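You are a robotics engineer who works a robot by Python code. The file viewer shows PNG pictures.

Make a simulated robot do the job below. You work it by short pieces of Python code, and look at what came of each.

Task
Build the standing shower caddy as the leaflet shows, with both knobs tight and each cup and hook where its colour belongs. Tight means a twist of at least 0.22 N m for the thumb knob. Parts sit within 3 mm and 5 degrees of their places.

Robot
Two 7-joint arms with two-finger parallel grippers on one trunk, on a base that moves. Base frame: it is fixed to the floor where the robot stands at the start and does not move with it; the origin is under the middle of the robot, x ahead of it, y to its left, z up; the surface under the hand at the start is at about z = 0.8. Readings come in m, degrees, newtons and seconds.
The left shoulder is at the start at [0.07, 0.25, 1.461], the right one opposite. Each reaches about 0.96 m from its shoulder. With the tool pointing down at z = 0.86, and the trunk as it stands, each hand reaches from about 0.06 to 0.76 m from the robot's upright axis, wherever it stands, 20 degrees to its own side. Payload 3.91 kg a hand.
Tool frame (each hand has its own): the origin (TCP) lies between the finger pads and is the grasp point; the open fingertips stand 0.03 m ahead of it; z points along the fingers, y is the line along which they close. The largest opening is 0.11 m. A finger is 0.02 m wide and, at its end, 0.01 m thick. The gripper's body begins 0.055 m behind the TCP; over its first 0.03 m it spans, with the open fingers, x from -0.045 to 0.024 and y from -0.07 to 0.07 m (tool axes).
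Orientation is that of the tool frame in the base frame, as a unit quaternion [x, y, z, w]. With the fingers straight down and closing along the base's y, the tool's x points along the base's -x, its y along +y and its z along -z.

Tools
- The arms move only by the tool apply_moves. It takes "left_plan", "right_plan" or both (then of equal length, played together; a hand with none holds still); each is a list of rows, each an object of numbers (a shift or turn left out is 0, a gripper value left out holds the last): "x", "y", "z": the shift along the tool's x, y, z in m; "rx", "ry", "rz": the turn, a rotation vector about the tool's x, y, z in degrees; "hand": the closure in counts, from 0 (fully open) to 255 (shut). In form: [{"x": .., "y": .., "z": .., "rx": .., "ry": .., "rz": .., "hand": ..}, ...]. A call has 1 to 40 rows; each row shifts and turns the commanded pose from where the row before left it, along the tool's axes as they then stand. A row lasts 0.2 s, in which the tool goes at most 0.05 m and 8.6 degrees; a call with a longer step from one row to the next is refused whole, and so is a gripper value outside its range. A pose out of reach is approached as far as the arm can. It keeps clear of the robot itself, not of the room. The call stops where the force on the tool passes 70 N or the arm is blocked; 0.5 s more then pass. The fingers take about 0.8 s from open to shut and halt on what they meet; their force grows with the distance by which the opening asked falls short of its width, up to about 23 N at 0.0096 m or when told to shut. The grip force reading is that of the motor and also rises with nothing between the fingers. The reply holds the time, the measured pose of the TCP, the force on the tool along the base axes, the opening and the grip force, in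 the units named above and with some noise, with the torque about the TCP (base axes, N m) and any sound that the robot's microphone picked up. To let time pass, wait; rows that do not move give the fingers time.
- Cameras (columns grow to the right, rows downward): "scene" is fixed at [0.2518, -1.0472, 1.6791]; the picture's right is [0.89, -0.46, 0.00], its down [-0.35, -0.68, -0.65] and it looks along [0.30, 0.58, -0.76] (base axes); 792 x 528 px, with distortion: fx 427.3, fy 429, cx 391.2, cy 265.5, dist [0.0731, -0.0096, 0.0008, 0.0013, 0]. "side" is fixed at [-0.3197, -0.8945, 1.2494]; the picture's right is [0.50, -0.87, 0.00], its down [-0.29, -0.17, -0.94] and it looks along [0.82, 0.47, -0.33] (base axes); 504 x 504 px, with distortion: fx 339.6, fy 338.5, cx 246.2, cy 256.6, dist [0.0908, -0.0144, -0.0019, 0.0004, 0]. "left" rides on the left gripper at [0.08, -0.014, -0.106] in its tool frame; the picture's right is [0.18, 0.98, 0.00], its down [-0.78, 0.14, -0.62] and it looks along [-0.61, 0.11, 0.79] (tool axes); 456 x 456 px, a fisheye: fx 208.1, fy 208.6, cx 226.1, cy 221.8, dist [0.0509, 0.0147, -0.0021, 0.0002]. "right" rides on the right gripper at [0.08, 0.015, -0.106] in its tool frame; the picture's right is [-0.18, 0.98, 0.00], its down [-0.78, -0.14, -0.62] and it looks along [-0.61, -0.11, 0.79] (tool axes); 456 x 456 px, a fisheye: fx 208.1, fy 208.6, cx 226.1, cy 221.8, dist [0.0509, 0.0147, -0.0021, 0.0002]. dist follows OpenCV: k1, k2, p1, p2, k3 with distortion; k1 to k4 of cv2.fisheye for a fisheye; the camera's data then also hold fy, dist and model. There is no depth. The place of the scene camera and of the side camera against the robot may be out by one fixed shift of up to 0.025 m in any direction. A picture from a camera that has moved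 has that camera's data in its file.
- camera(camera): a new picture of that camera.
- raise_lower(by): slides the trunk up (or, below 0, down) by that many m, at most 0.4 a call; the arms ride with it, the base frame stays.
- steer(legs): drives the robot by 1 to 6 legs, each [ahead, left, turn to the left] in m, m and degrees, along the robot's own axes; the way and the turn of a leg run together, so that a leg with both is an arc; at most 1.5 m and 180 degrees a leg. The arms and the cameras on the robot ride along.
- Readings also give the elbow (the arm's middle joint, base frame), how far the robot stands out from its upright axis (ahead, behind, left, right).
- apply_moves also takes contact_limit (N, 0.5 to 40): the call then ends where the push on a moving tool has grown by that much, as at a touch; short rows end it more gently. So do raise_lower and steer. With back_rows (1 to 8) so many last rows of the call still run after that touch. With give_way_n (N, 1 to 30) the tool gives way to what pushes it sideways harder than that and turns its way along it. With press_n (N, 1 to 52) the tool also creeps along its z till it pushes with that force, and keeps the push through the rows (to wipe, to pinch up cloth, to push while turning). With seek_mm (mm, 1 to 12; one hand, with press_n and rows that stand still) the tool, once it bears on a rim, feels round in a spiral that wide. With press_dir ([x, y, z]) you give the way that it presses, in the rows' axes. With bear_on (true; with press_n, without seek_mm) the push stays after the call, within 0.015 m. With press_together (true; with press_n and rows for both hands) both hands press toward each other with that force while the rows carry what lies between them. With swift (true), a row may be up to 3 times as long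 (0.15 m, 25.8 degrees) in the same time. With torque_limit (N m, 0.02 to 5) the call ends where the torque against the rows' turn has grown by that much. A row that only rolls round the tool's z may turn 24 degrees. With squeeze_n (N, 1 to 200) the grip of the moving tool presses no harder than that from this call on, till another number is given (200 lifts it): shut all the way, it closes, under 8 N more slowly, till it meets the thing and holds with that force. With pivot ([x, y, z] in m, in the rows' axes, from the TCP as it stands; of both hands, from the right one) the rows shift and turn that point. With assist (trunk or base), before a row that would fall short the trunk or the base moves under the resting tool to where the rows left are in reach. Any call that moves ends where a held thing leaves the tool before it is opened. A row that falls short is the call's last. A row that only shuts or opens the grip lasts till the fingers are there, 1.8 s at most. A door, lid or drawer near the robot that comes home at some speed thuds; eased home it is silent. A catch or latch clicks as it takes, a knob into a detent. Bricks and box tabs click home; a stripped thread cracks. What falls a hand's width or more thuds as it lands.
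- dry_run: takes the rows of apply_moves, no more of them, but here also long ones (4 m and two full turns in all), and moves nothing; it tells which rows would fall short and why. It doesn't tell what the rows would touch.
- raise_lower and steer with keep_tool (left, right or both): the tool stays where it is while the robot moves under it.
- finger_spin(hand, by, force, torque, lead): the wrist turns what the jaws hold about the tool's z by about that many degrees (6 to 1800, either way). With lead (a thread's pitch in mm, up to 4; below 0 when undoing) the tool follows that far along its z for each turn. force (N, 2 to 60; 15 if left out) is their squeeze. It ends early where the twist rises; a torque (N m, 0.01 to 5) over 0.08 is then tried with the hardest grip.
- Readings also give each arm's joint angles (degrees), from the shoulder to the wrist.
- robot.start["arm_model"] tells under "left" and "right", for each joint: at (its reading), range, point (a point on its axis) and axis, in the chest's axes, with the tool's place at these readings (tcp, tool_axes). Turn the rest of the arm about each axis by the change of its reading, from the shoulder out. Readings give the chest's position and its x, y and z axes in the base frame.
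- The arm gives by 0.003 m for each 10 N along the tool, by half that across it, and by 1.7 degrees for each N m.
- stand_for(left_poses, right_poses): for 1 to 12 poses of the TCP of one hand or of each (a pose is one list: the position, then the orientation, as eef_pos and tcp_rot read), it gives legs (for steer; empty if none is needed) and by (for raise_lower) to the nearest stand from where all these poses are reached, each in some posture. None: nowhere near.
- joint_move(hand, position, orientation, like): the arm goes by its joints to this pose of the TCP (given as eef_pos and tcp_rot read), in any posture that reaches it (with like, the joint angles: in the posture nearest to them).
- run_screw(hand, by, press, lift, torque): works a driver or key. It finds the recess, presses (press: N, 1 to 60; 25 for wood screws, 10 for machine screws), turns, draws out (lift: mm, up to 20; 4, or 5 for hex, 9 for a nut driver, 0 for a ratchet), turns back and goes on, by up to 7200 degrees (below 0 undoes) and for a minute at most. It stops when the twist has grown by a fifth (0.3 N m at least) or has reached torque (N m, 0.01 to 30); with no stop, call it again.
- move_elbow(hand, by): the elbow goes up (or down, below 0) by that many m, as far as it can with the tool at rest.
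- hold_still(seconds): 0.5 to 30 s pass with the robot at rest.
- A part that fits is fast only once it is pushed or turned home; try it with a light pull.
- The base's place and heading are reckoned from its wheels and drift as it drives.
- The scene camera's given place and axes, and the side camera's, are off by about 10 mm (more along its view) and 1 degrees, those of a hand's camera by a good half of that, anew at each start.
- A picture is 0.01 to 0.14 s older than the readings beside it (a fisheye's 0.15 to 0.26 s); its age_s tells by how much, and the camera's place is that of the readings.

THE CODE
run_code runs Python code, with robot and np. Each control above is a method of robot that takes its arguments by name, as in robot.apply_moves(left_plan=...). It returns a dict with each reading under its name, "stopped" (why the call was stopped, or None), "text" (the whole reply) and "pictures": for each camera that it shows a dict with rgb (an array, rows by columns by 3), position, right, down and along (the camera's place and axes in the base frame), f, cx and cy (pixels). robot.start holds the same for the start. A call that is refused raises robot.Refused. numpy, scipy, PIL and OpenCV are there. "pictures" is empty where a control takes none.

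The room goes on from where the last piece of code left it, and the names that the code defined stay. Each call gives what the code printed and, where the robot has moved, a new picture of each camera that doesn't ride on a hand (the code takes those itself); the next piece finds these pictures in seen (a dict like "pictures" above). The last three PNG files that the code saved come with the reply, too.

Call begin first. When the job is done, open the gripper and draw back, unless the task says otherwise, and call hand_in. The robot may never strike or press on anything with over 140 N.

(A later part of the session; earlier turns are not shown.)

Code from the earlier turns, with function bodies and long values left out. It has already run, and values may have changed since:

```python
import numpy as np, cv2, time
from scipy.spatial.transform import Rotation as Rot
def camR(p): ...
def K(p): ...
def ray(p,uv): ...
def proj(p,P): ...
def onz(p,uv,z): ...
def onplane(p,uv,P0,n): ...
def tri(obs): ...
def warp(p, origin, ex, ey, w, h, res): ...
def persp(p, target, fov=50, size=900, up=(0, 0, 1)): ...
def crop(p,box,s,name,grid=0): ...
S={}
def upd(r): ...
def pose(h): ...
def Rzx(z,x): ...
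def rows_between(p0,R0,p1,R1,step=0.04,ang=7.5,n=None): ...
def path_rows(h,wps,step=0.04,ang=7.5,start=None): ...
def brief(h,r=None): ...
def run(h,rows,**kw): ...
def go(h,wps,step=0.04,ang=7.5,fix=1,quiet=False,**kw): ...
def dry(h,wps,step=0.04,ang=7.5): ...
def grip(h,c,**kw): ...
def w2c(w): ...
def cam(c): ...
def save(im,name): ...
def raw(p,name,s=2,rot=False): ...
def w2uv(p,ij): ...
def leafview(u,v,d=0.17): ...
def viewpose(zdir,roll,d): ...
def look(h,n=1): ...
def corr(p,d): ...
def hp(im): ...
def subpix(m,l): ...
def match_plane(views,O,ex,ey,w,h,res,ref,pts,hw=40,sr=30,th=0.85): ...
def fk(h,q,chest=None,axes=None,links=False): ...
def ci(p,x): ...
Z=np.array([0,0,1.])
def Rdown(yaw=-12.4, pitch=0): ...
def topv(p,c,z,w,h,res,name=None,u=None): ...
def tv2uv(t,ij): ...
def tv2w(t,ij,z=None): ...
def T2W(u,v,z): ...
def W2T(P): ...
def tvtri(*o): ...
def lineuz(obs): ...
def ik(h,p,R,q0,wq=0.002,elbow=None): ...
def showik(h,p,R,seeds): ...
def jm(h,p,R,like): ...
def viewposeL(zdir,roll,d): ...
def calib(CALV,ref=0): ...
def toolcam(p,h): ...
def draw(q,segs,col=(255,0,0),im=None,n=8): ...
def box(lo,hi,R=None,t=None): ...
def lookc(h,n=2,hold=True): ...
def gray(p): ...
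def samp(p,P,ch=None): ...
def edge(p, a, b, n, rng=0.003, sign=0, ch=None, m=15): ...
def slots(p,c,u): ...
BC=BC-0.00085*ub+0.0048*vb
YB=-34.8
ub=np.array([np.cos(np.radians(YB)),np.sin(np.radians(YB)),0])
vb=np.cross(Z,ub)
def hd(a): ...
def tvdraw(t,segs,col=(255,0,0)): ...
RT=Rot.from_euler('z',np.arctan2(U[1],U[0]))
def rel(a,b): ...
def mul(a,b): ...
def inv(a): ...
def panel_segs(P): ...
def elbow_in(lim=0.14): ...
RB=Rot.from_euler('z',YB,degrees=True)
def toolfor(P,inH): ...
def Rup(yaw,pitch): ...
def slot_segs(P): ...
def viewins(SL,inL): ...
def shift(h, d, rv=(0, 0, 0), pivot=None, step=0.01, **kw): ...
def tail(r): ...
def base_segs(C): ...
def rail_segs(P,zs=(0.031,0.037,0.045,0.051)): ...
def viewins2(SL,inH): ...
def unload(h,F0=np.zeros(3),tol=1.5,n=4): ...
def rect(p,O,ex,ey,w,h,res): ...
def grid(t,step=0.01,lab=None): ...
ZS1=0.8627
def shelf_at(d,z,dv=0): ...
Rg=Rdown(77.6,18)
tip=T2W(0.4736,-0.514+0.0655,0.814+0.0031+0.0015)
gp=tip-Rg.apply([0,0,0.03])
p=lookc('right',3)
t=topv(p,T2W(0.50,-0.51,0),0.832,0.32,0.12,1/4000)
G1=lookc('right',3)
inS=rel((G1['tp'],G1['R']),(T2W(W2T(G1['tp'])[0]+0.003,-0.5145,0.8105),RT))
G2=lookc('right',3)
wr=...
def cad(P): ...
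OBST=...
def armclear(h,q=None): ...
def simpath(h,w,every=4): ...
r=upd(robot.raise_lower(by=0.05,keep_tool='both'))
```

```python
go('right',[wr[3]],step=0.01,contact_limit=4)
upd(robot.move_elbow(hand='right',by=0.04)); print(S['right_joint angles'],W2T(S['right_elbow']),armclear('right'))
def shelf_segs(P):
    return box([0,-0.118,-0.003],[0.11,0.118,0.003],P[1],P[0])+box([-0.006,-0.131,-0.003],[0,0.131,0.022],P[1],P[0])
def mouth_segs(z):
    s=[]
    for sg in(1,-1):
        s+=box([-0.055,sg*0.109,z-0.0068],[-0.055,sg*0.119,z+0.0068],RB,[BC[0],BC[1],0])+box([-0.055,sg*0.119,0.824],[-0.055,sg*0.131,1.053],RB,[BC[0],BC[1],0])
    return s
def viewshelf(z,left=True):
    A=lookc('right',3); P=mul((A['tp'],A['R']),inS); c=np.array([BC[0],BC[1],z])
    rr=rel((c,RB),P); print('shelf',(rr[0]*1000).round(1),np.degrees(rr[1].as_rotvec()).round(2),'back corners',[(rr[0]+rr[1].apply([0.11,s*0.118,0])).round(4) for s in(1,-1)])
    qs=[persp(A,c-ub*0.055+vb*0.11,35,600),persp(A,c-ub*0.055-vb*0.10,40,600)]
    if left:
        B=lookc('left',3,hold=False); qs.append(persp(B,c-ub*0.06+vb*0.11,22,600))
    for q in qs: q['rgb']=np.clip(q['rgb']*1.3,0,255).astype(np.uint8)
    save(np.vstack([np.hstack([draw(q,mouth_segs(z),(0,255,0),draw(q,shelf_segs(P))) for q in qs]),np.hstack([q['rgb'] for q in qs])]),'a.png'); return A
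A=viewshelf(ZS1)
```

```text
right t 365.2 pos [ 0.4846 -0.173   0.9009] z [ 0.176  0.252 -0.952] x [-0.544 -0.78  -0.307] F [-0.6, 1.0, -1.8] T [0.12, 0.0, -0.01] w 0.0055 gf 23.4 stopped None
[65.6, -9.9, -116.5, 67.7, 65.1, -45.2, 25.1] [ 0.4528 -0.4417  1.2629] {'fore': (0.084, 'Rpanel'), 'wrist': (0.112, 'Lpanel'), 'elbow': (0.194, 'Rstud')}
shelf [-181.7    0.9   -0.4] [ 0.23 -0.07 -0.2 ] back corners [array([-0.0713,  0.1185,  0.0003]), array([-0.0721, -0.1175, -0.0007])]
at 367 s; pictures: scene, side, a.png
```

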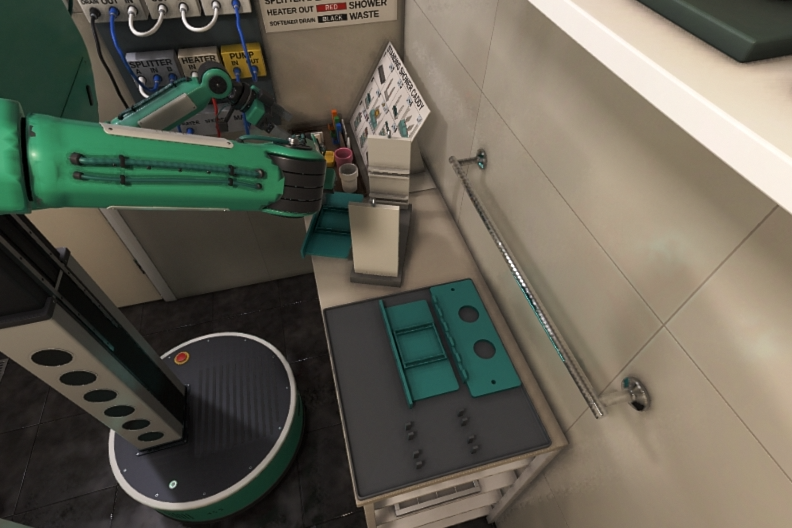

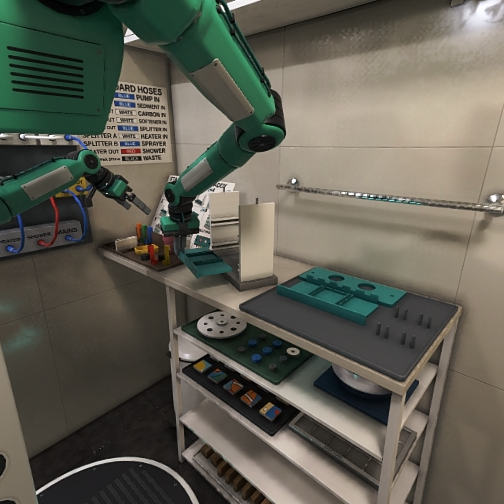

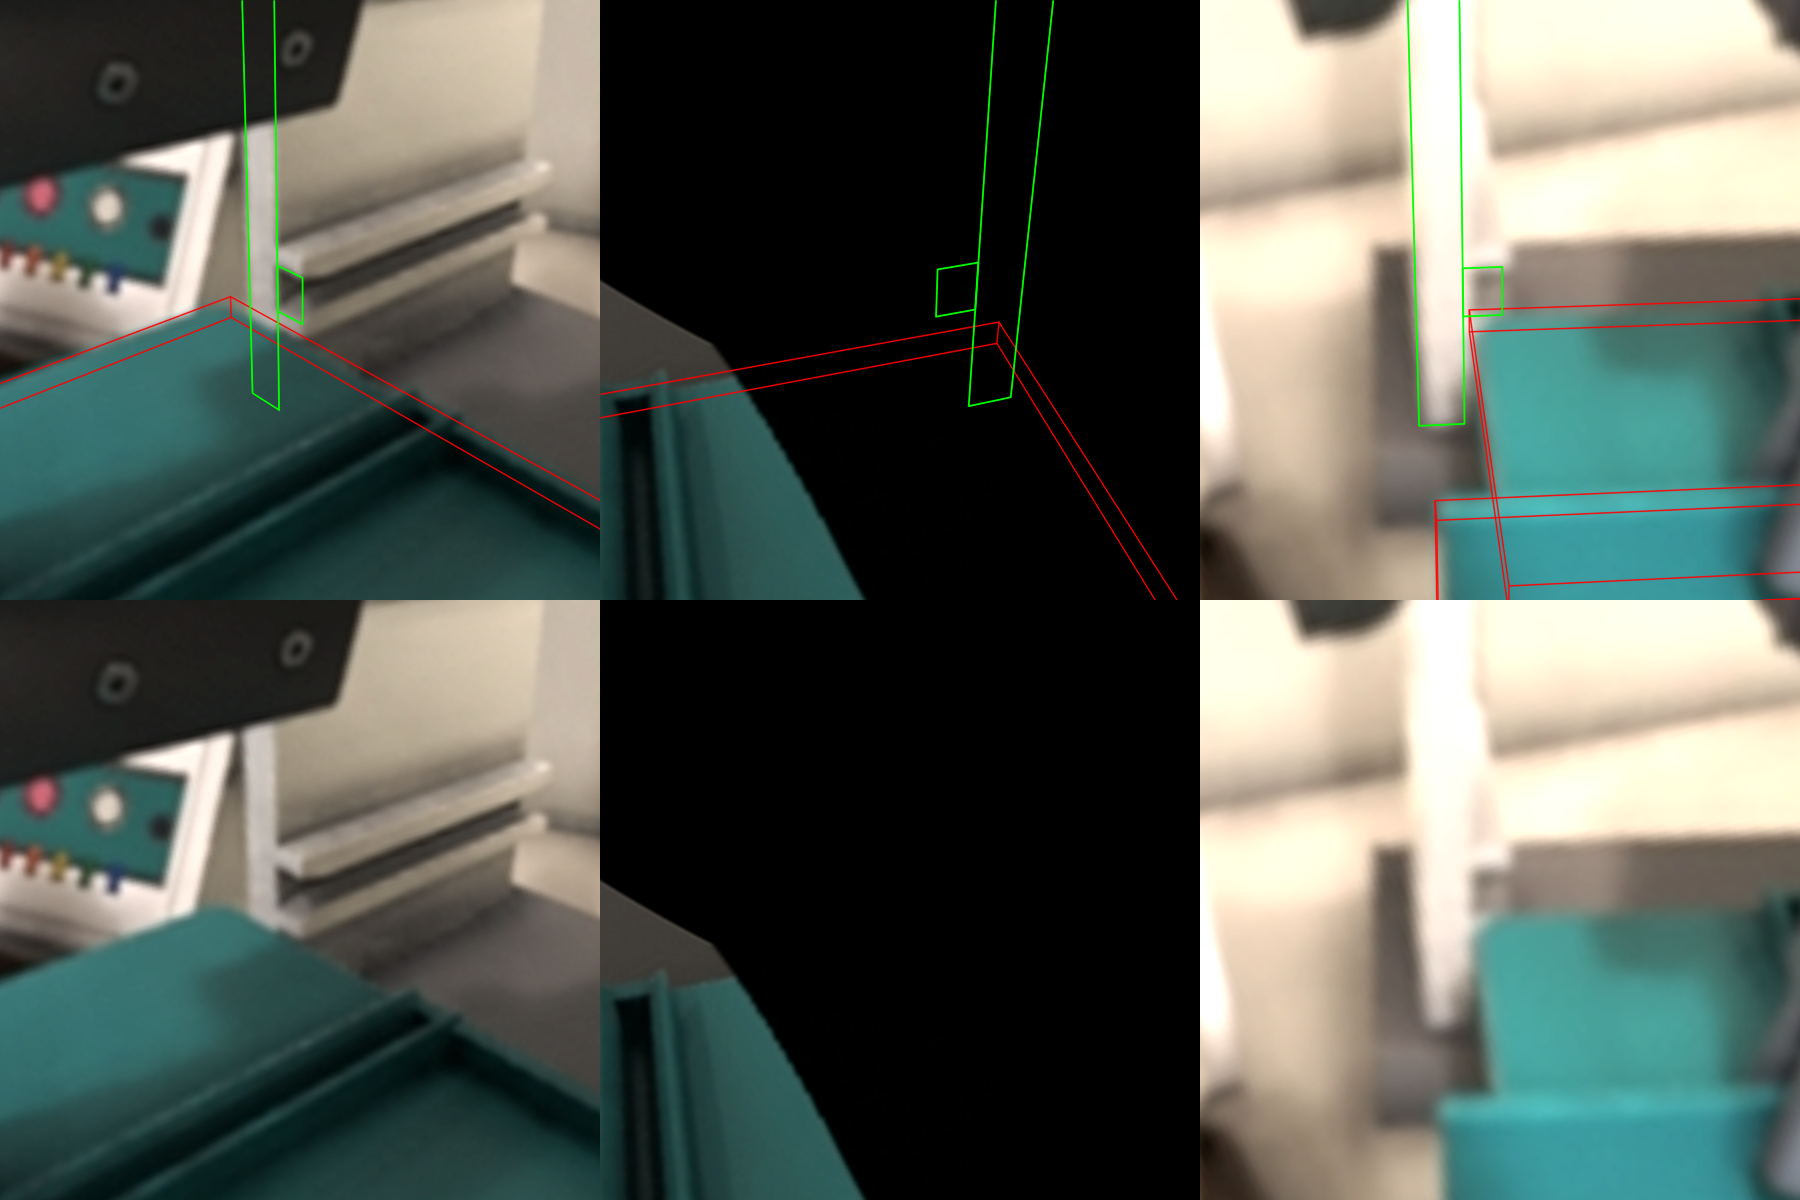

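```python
r=shift('right',ub*0.026,step=0.002,contact_limit=3); brief('right')
def viewshelf(z,d=-0.055):
    A=lookc('right',3); P=mul((A['tp'],A['R']),inS); c=np.array([BC[0],BC[1],z])
    rr=rel((c,RB),P); print('shelf',(rr[0]*1000).round(1),np.degrees(rr[1].as_rotvec()).round(2),'back corners',[(rr[0]+rr[1].apply([0.11,s*0.118,0])).round(4) for s in(1,-1)])
    B=lookc('left',3,hold=False)
    qs=[persp(A,c+ub*d+vb*0.11,35,600),persp(B,c+ub*d+vb*0.11,22,600),persp(B,c+ub*d-vb*0.11,18,600)]
    save(np.hstack([draw(q,mouth_segs(z)[:12:3],(0,255,0)) for q in qs]),'a.png'); return A
A=viewshelf(ZS1)
```

```text
right t 369.4 pos [ 0.5077 -0.1891  0.9013] z [ 0.177  0.247 -0.953] x [-0.548 -0.779 -0.304] F [-0.5, 0.8, -1.0] T [0.05, -0.02, -0.01] w 0.0055 gf 22.7 stopped None
shelf [-154.8    0.1    1. ] [ 0.08 -0.13 -0.3 ] back corners [array([-0.0442,  0.1176,  0.0014]), array([-0.0454, -0.1184,  0.001 ])]
at 370 s; pictures: scene, side, a.png
```

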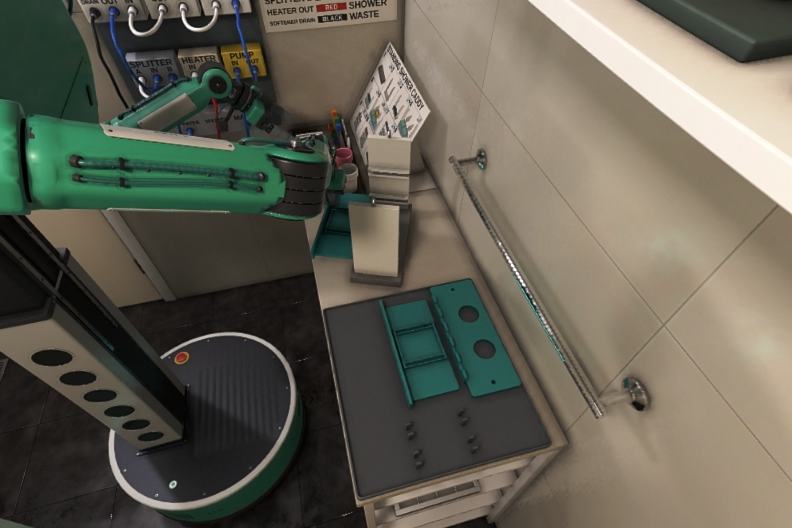

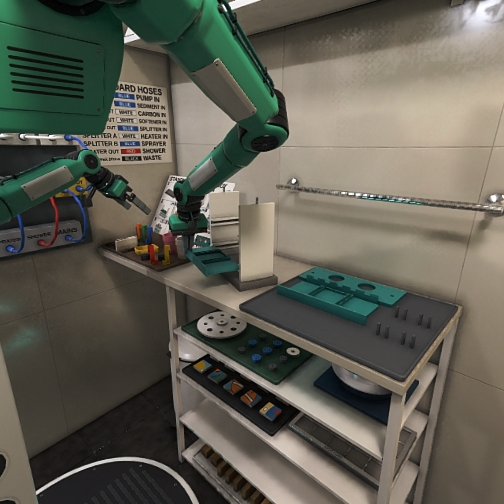

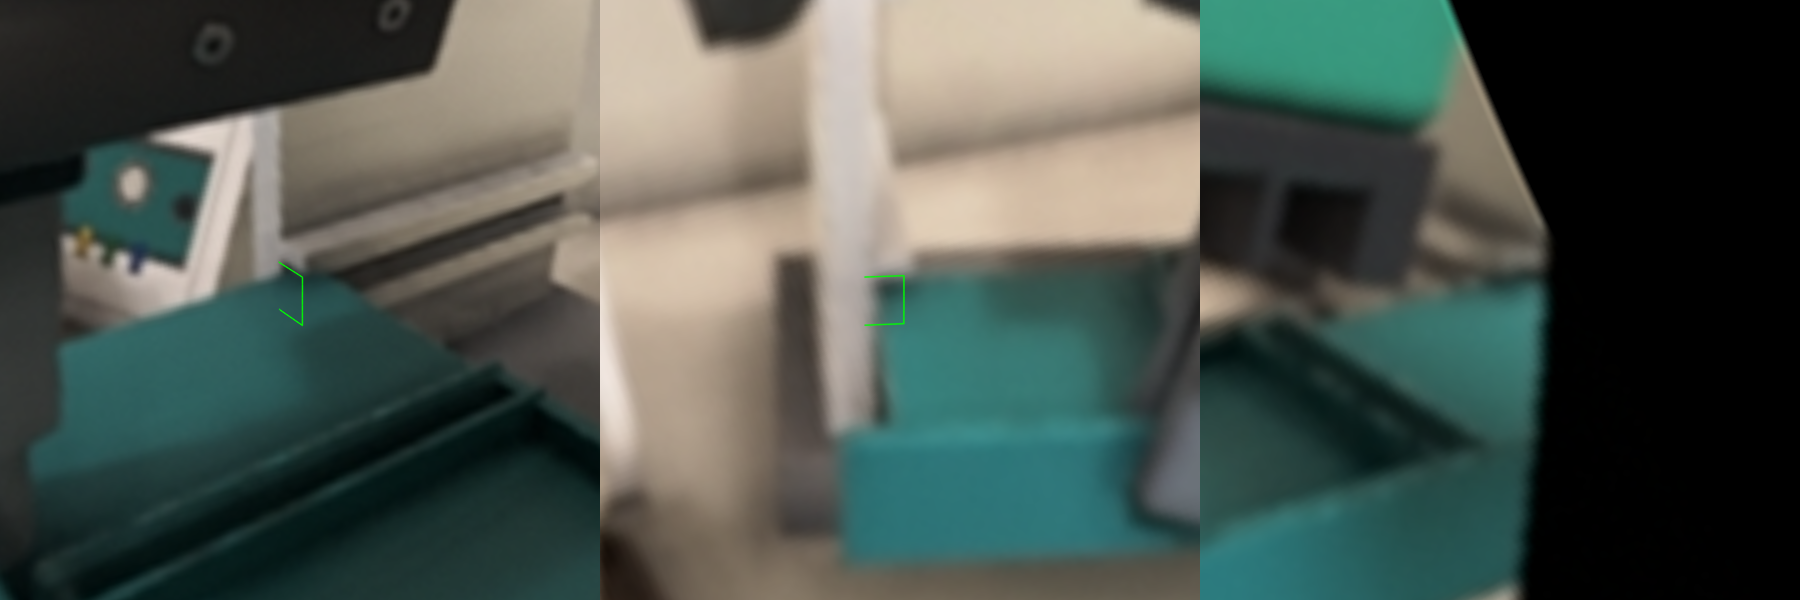

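```python
for i in range(3):
    r=shift('right',ub*0.03,step=0.003,contact_limit=3.5); st=r['stopped']
    r=upd(robot.hold_still(seconds=0.5)); P=mul(pose('right'),inS)
    print((cad(P[0])*1000).round(1),RB.inv().apply(r['right_mean force']).round(1),RB.inv().apply(r['right_ft_torque']).round(2),armclear('right')['fore'])
    if st or armclear('right')['fore'][0]<0.015: break
A=viewshelf(ZS1)
```

```text
[-126.1    0.3   40.8] [-0.4 -0.4 -1.5] [0.03 0.07 0.  ] (0.053, 'Rpanel')
STOPPED: stopped in row 8 (right hand): the force on the tool changed by as much as was asked; the commanded pose now lies on the row's line, as far along as the tool got
[-108.2   -0.6   39.8] [-0.1 -0.7  0.1] [ 0.03 -0.02  0.01] (0.044, 'Rpanel')
shelf [-107.9   -1.    -0.4] [-0.04 -0.24 -0.17] back corners [array([ 0.0024,  0.1167, -0.    ]), array([ 0.0017, -0.1193,  0.0002])]
at 376 s; pictures: scene, side, a.png
```

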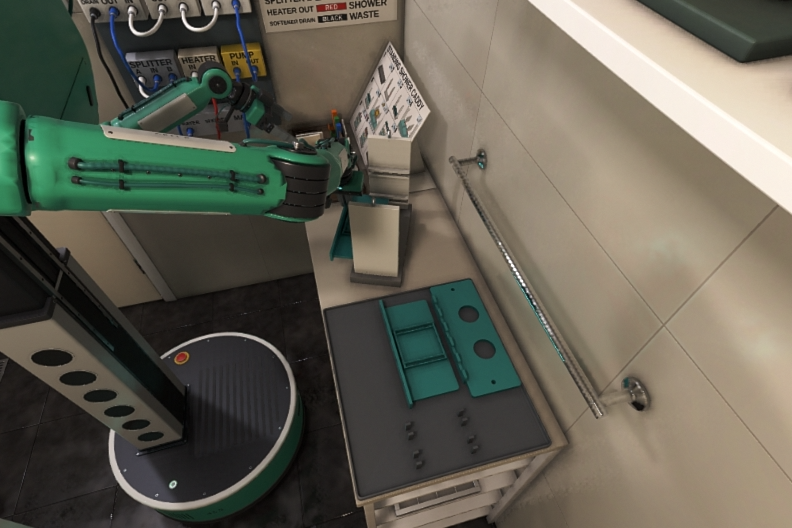

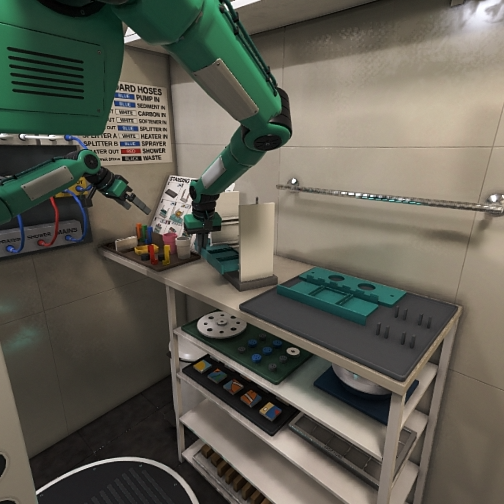

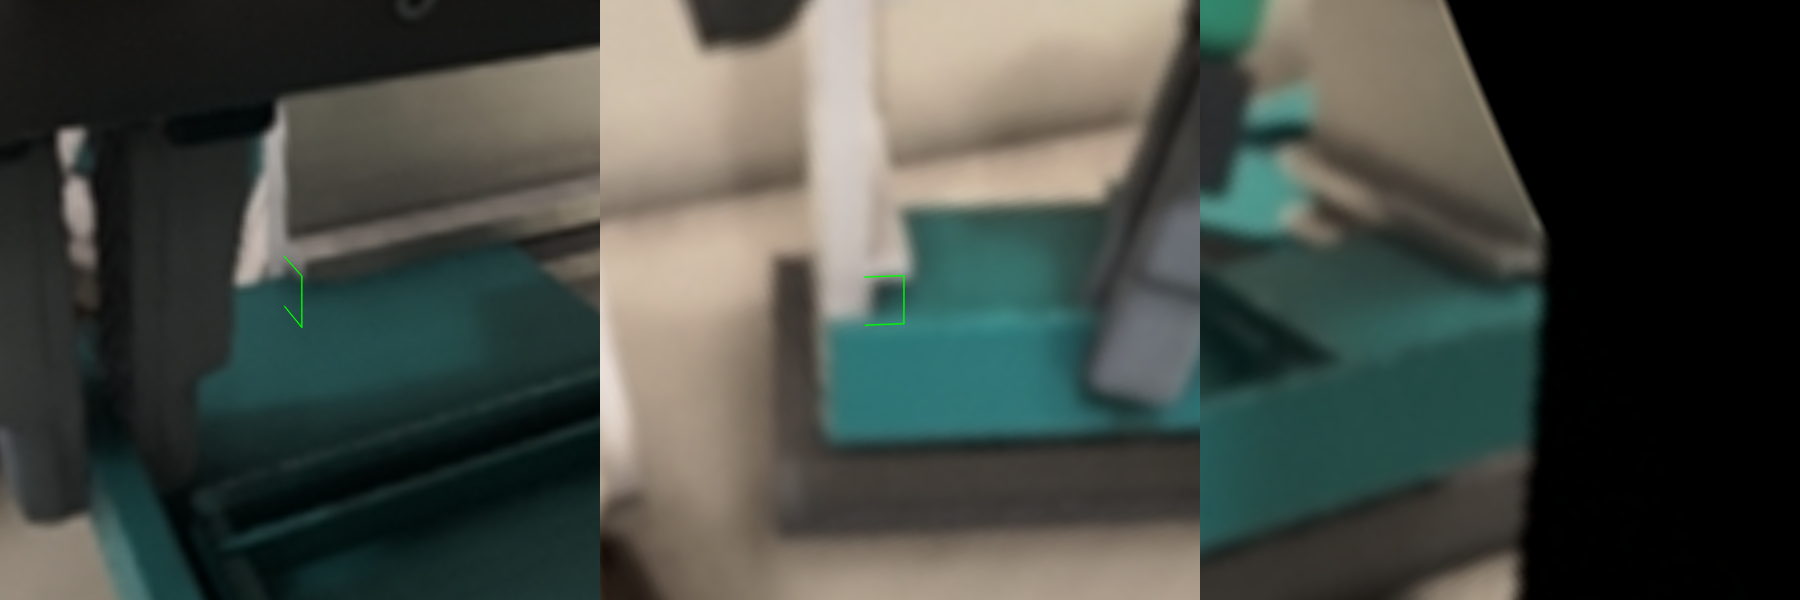

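```python
shift('right',Z*0.0007)
for i in range(5):
    P=mul(pose('right'),inS); left=-0.055-cad(P[0])[0]
    if left<0.004: break
    r=shift('right',ub*min(0.025,left-0.002),step=0.003,contact_limit=4); st=r['stopped']
    r=upd(robot.hold_still(seconds=0.5)); P=mul(pose('right'),inS)
    print((cad(P[0])*1000).round(1),RB.inv().apply(r['right_mean force']).round(1),RB.inv().apply(r['right_ft_torque']).round(2),armclear('right')['fore'])
    if st or armclear('right')['fore'][0]<0.012: break
A=viewshelf(ZS1)
```

```text
[-82.7   0.7  40.6] [-0.2  0.3 -0.7] [0.08 0.07 0.03] (0.034, 'Rpanel')
STOPPED: stopped in row 4 (right hand): the force on the tool changed by as much as was asked; the commanded pose now lies on the row's line, as far along as the tool got
[-77.1   1.2  39.8] [ 0.  -0.4 -1.8] [ 0.02  0.08 -0.02] (0.033, 'Rpanel')
shelf [-76.4   0.6   0. ] [ 0.15 -0.05 -0.24] back corners [array([0.0341, 0.1182, 0.0004]), array([ 0.0331, -0.1178, -0.0002])]
at 382 s; pictures: scene, side, a.png
```

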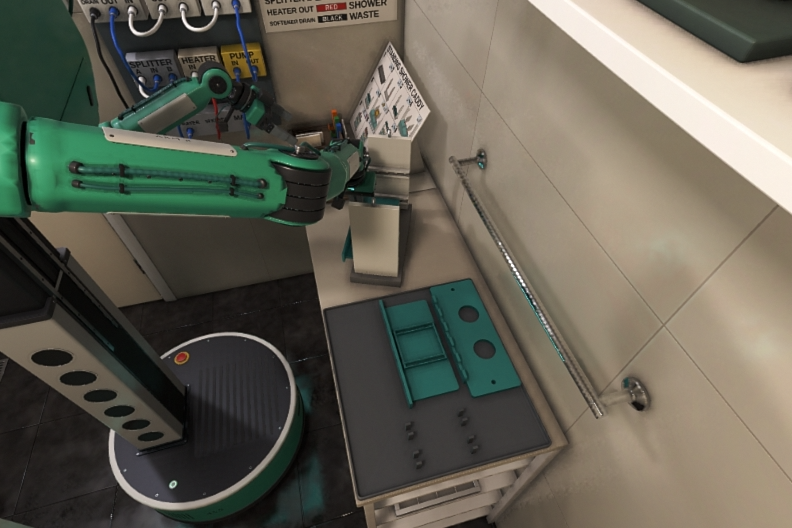

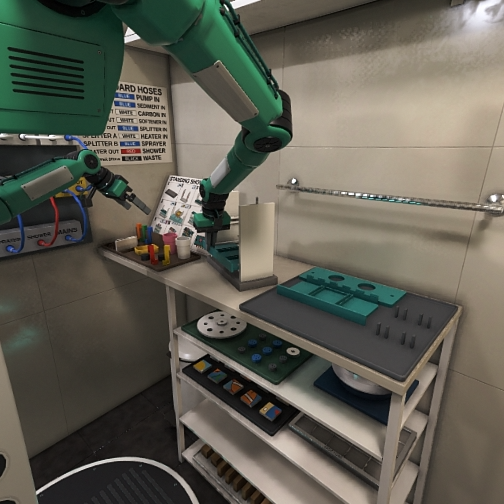

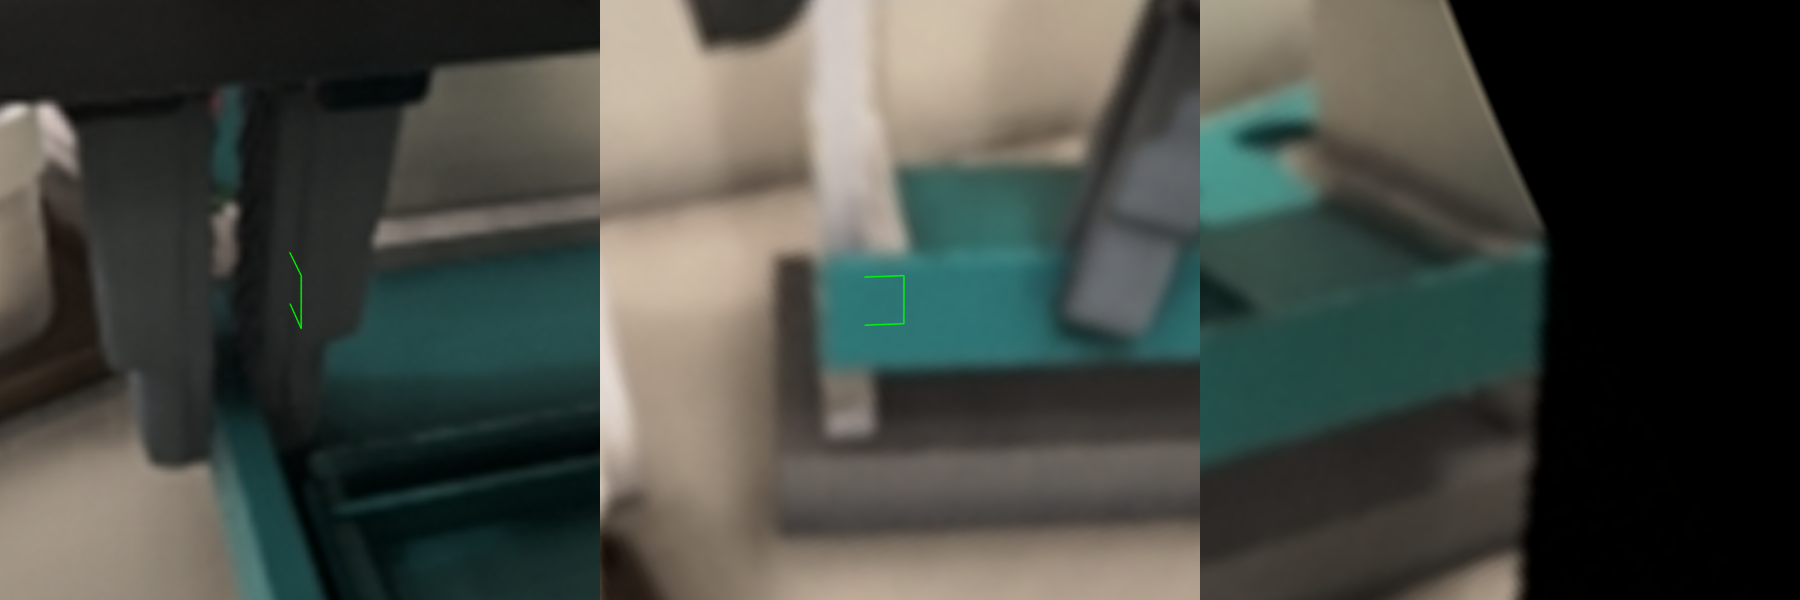

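```python
def probe(h,d,n,Flim=5,inH=None,F0=np.zeros(3)):
    for i in range(n):
        shift(h,d); r=upd(robot.hold_still(seconds=0.5)); P=pose(h) if inH is None else mul(pose(h),inH)
        F=RB.inv().apply(r[h+'_mean force']); print((cad(P[0])*1000).round(1),F.round(1),RB.inv().apply(r[h+'_ft_torque']).round(2))
        if np.linalg.norm(F-F0)>Flim: break
probe('right',ub*0.002,8,5,inS)
B=lookc('left',2); save(persp(B,BC+Z*0.13-ub*0.055+vb*0.03,55,900),'a.png')
```

```text
[-75.7   1.3  39.3] [-0.4  0.2 -0.8] [-0.16  0.04 -0.06]
[-72.5   1.2  41.1] [ 0.1 -0.2 -1.6] [ 0.04  0.04 -0.01]
[-70.6   1.1  41. ] [ 0.1 -0.2 -1.8] [ 0.07  0.05 -0.06]
[-69.2   0.8  41. ] [-0.2 -0.9 -0.4] [-0.02  0.06  0.01]
[-67.2   1.2  39.7] [ 0.2 -0.5 -1.6] [0.1  0.07 0.02]
[-65.2   0.6  39.8] [-0.2 -1.2 -0.8] [0.06 0.04 0.02]
[-63.    1.   40.4] [-0.1 -1.7 -0. ] [ 0.18 -0.01 -0.03]
[-60.6   1.3  40.5] [-0.7 -1.6  0.9] [-0.16  0.01 -0.03]
at 392 s; pictures: scene, side, a.png
```

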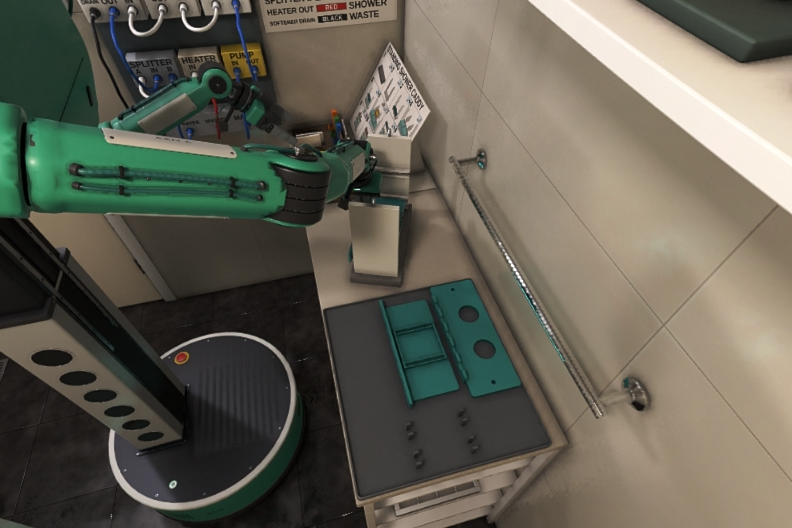

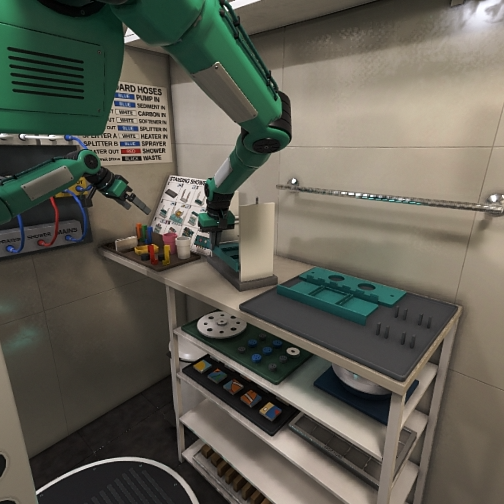

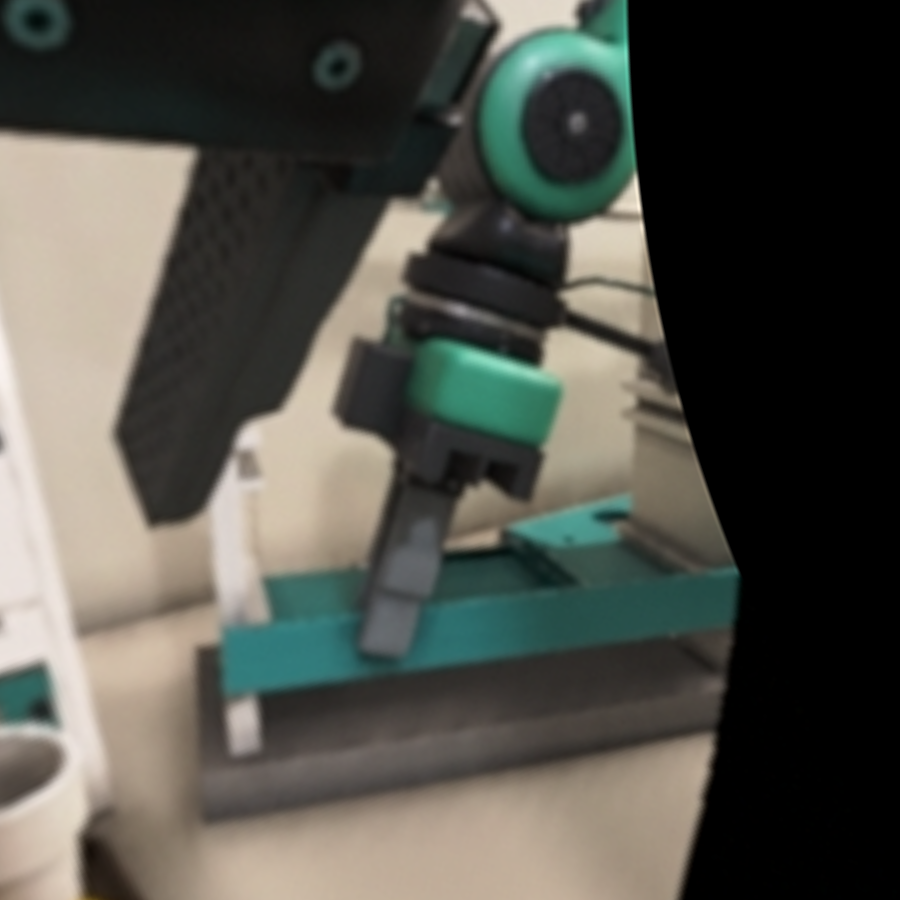

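```python
shift('right',Z*0.0004-vb*0.0004)
for i in range(10):
    shift('right',ub*0.0012); r=upd(robot.hold_still(seconds=0.5)); P=mul(pose('right'),inS)
    F=RB.inv().apply(r['right_mean force']); print((cad(P[0])*1000).round(1),F.round(1),RB.inv().apply(r['right_ft_torque']).round(2))
    if F[0]<-3: break
A=viewshelf(ZS1)
```

```text
[-60.8   1.2  40.7] [-0.2 -0.1 -2.1] [ 0.07  0.06 -0.01]
[-59.9   0.2  39.9] [ 0.1 -0.2 -1.5] [0.06 0.07 0.  ]
[-57.6   0.7  41. ] [-0.2 -0.5 -2.1] [0.08 0.12 0.  ]
[-54.6   0.2  40.7] [-0.4 -0.3 -2.1] [ 0.06  0.09 -0.02]
[-55.5   0.7  41.9] [-0.5 -0.1 -2.1] [0.12 0.09 0.02]
[-55.3   1.   42.3] [-1.3 -0.9 -2.1] [0.09 0.13 0.03]
[-55.2   0.9  41.8] [-4.  -0.6 -1. ] [0.08 0.11 0.05]
shelf [-54.8   0.1   1.7] [ 0.24  0.   -0.07] back corners [array([0.0553, 0.118 , 0.0022]), array([ 0.055 , -0.118 ,  0.0012])]
at 400 s; pictures: scene, side, a.png
```

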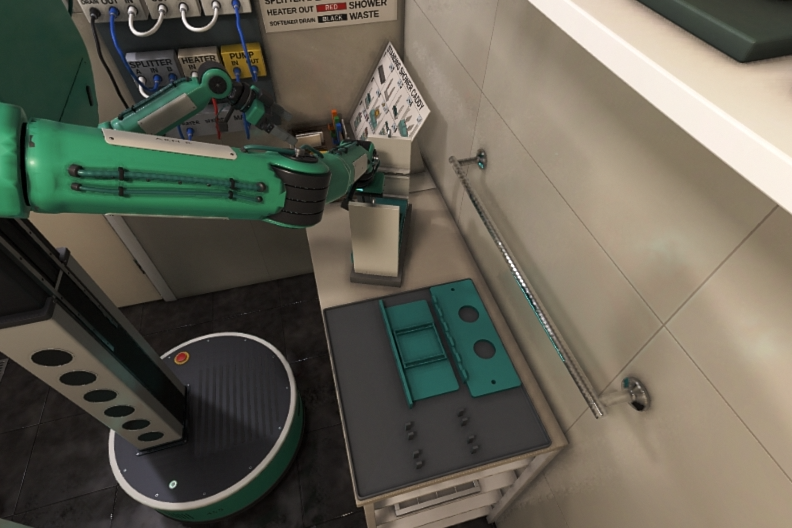

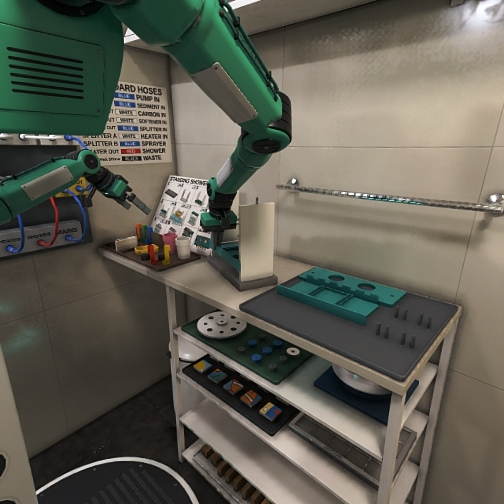

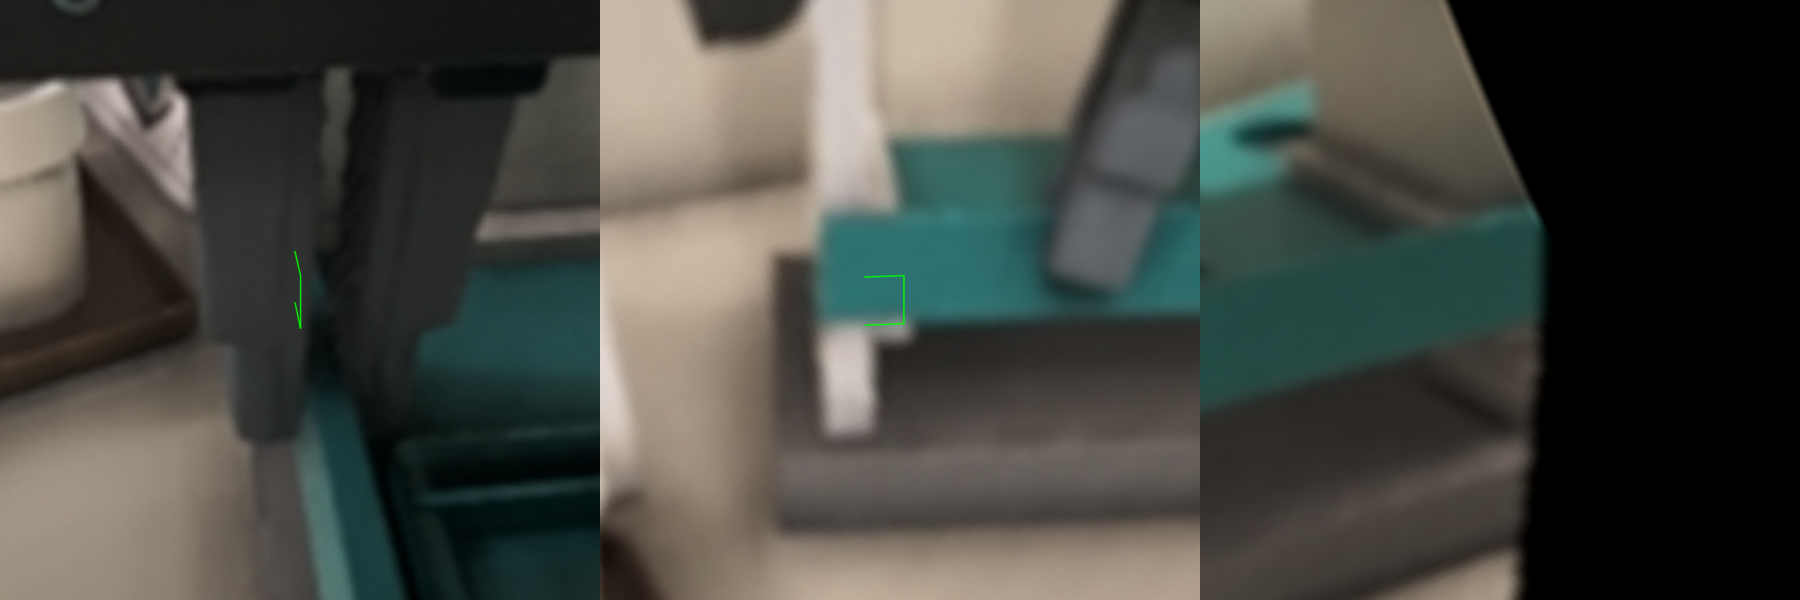

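```python
shift('right',-ub*0.0004-Z*0.0005)
grip('right',w2c(0.024))
shift('right',Z*0.035,step=0.012); brief('right')
shift('right',-ub*0.11+Z*0.03,step=0.025); print(armclear('right'))
go('right',[(T2W(0.44,-0.25,1.0),Rdown(70,10)),(T2W(0.46,-0.50,1.0),Rdown(77.6,18))],fix=0); print(S['right_joint angles'],W2T(S['right_elbow']))
go('left',[(BC-ub*0.10+Z*0.16,Rdown(YB,35))],step=0.025,fix=0); print(S['left_joint angles'],W2T(S['left_elbow']))
F2=lookc('left',3)
t=topv(F2,BC,0.8745,0.30,0.16,1/5000,'a.png',u=ub)
```

```text
right t 402.4 pos [ 0.591  -0.2474  0.9367] z [ 0.174  0.251 -0.952] x [-0.545 -0.781 -0.306] F [-0.5, -0.2, -0.3] T [-0.01, 0.02, -0.03] w 0.0248 gf 0.0 stopped None
{'fore': (0.11, 'Rpanel'), 'wrist': (0.121, 'Rpanel'), 'elbow': (0.221, 'Rstud')}
right t 407.6 pos [ 0.3429 -0.5878  0.9996] z [ 0.065  0.301 -0.952] x [-0.202 -0.93  -0.308] F [1.1, 0.1, 0.5] T [0.04, 0.03, 0.01] w 0.0248 gf 0.0 stopped None
[81.7, 54.5, -122.7, 116.8, 73.5, -41.4, -24.7] [ 0.3448 -0.8465  1.3862]
left t 410.9 pos [ 0.5221 -0.2693  0.9822] z [ 0.473 -0.326 -0.818] x [-0.672  0.467 -0.575] F [0.1, 0.1, 0.1] T [0.04, 0.0, 0.01] w 0.1099 gf 0.1 stopped None
[-1.4, -4.6, -8.5, 110.6, 4.0, -75.7, -15.2] [ 0.1085 -0.0652  1.0339]
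at 411 s; pictures: scene, side, a.png
```

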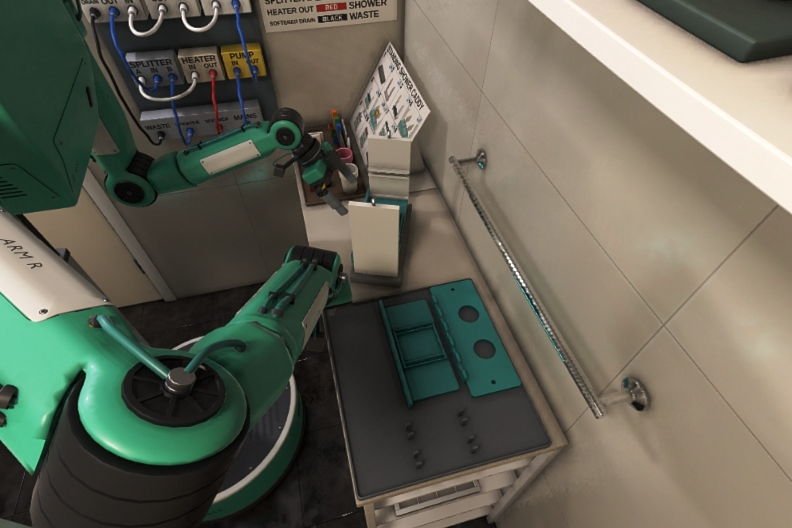

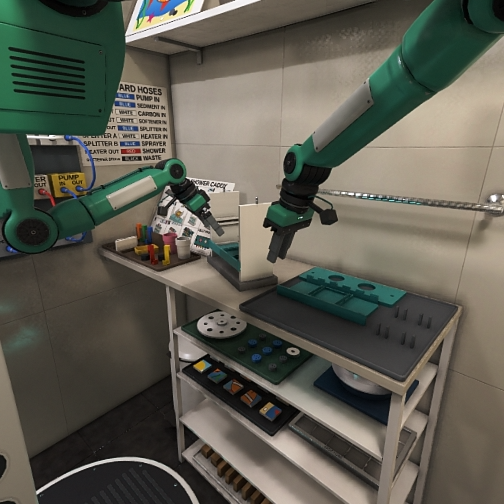

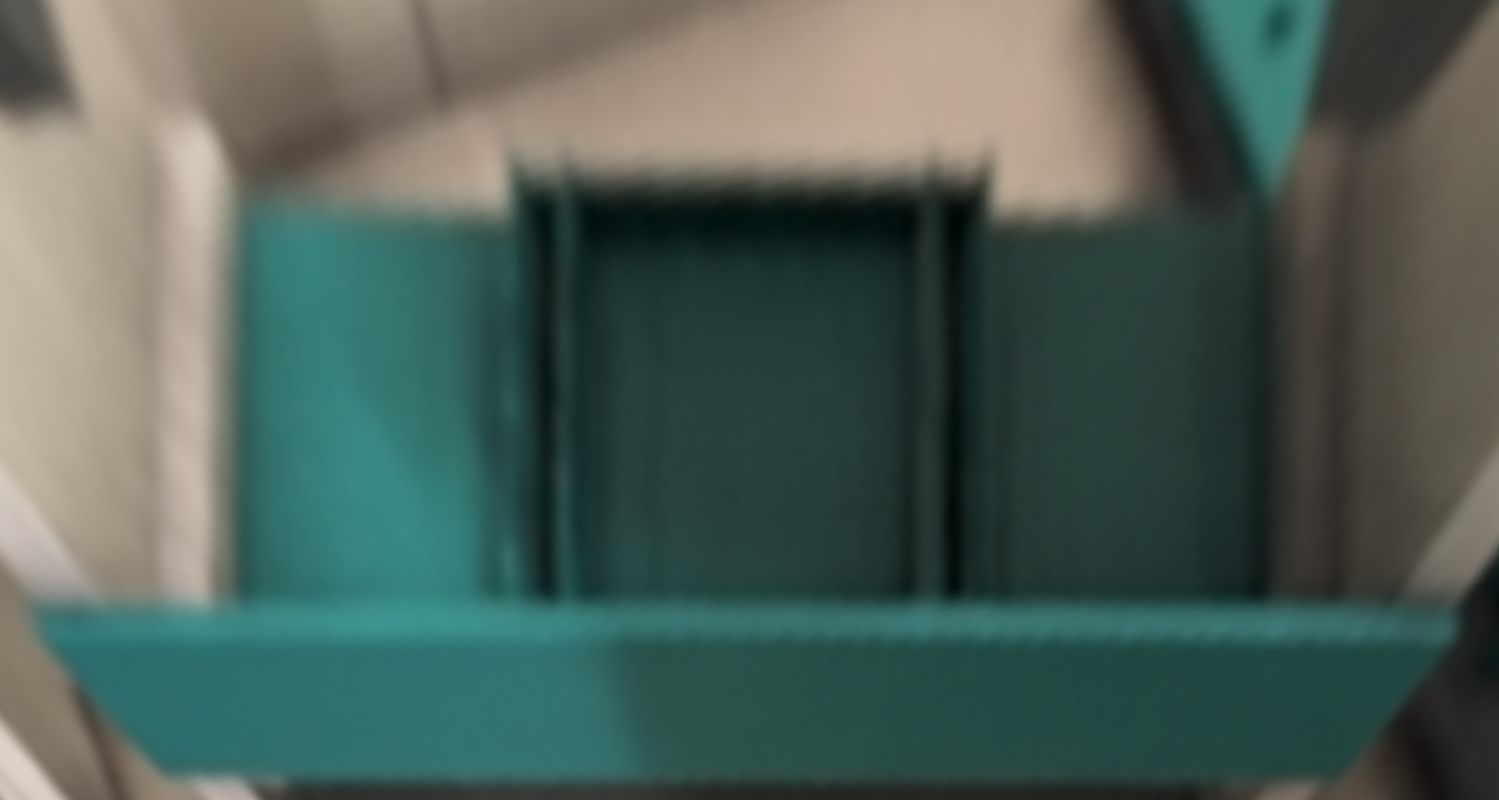

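```python
upd(robot.move_elbow(hand='right',by=-0.15))
def lgo(wps,lim=0.16,**kw):
    for w in wps:
        r=go('left',[w],fix=kw.get('fix',0),quiet=True,step=kw.get('step',0.035))
        e=W2T(S['left_elbow'])
        if r['stopped']: break
        if e[1]>lim:
            upd(robot.move_elbow(hand='left',by=-0.04)); print('elbow',e.round(3),'->',W2T(S['left_elbow']).round(3))
    print('L',W2T(pose('left')[0]),S['left_joint angles'],W2T(S['left_elbow']).round(3),S['stopped'])
lgo([(T2W(0.53,0.0,1.0),Rdown(-25,20)),(T2W(0.58,0.14,0.98),Rdown(-12.4,10)),(T2W(0.62,0.24,0.95),Rdown(-12.4,0))])
D1=lookc('left',3)
d1=topv(D1,T2W(0.60,0.28,0),0.845,0.28,0.24,1/5000,'a.png')
lgo([(T2W(0.68,0.28,0.96),Rdown(-12.4,0))])
D2=lookc('left',3)
d2=topv(D2,T2W(0.60,0.28,0),0.845,0.28,0.24,1/5000,'b.png')
print(W2T(D1['position']),W2T(D2['position']))
```

```text
L [0.6206 0.2384 0.9509] [24.2, 20.3, 13.8, 71.1, 12.1, -99.7, -19.1] [0.27  0.111 1.099] None
L [0.6798 0.2795 0.9621] [37.1, 23.5, 11.2, 51.5, 11.4, -92.9, -22.8] [0.334 0.135 1.154] None
[0.5466 0.23   1.0468] [0.6058 0.272  1.0571]
at 421 s; pictures: scene, side, a.png, b.png
```

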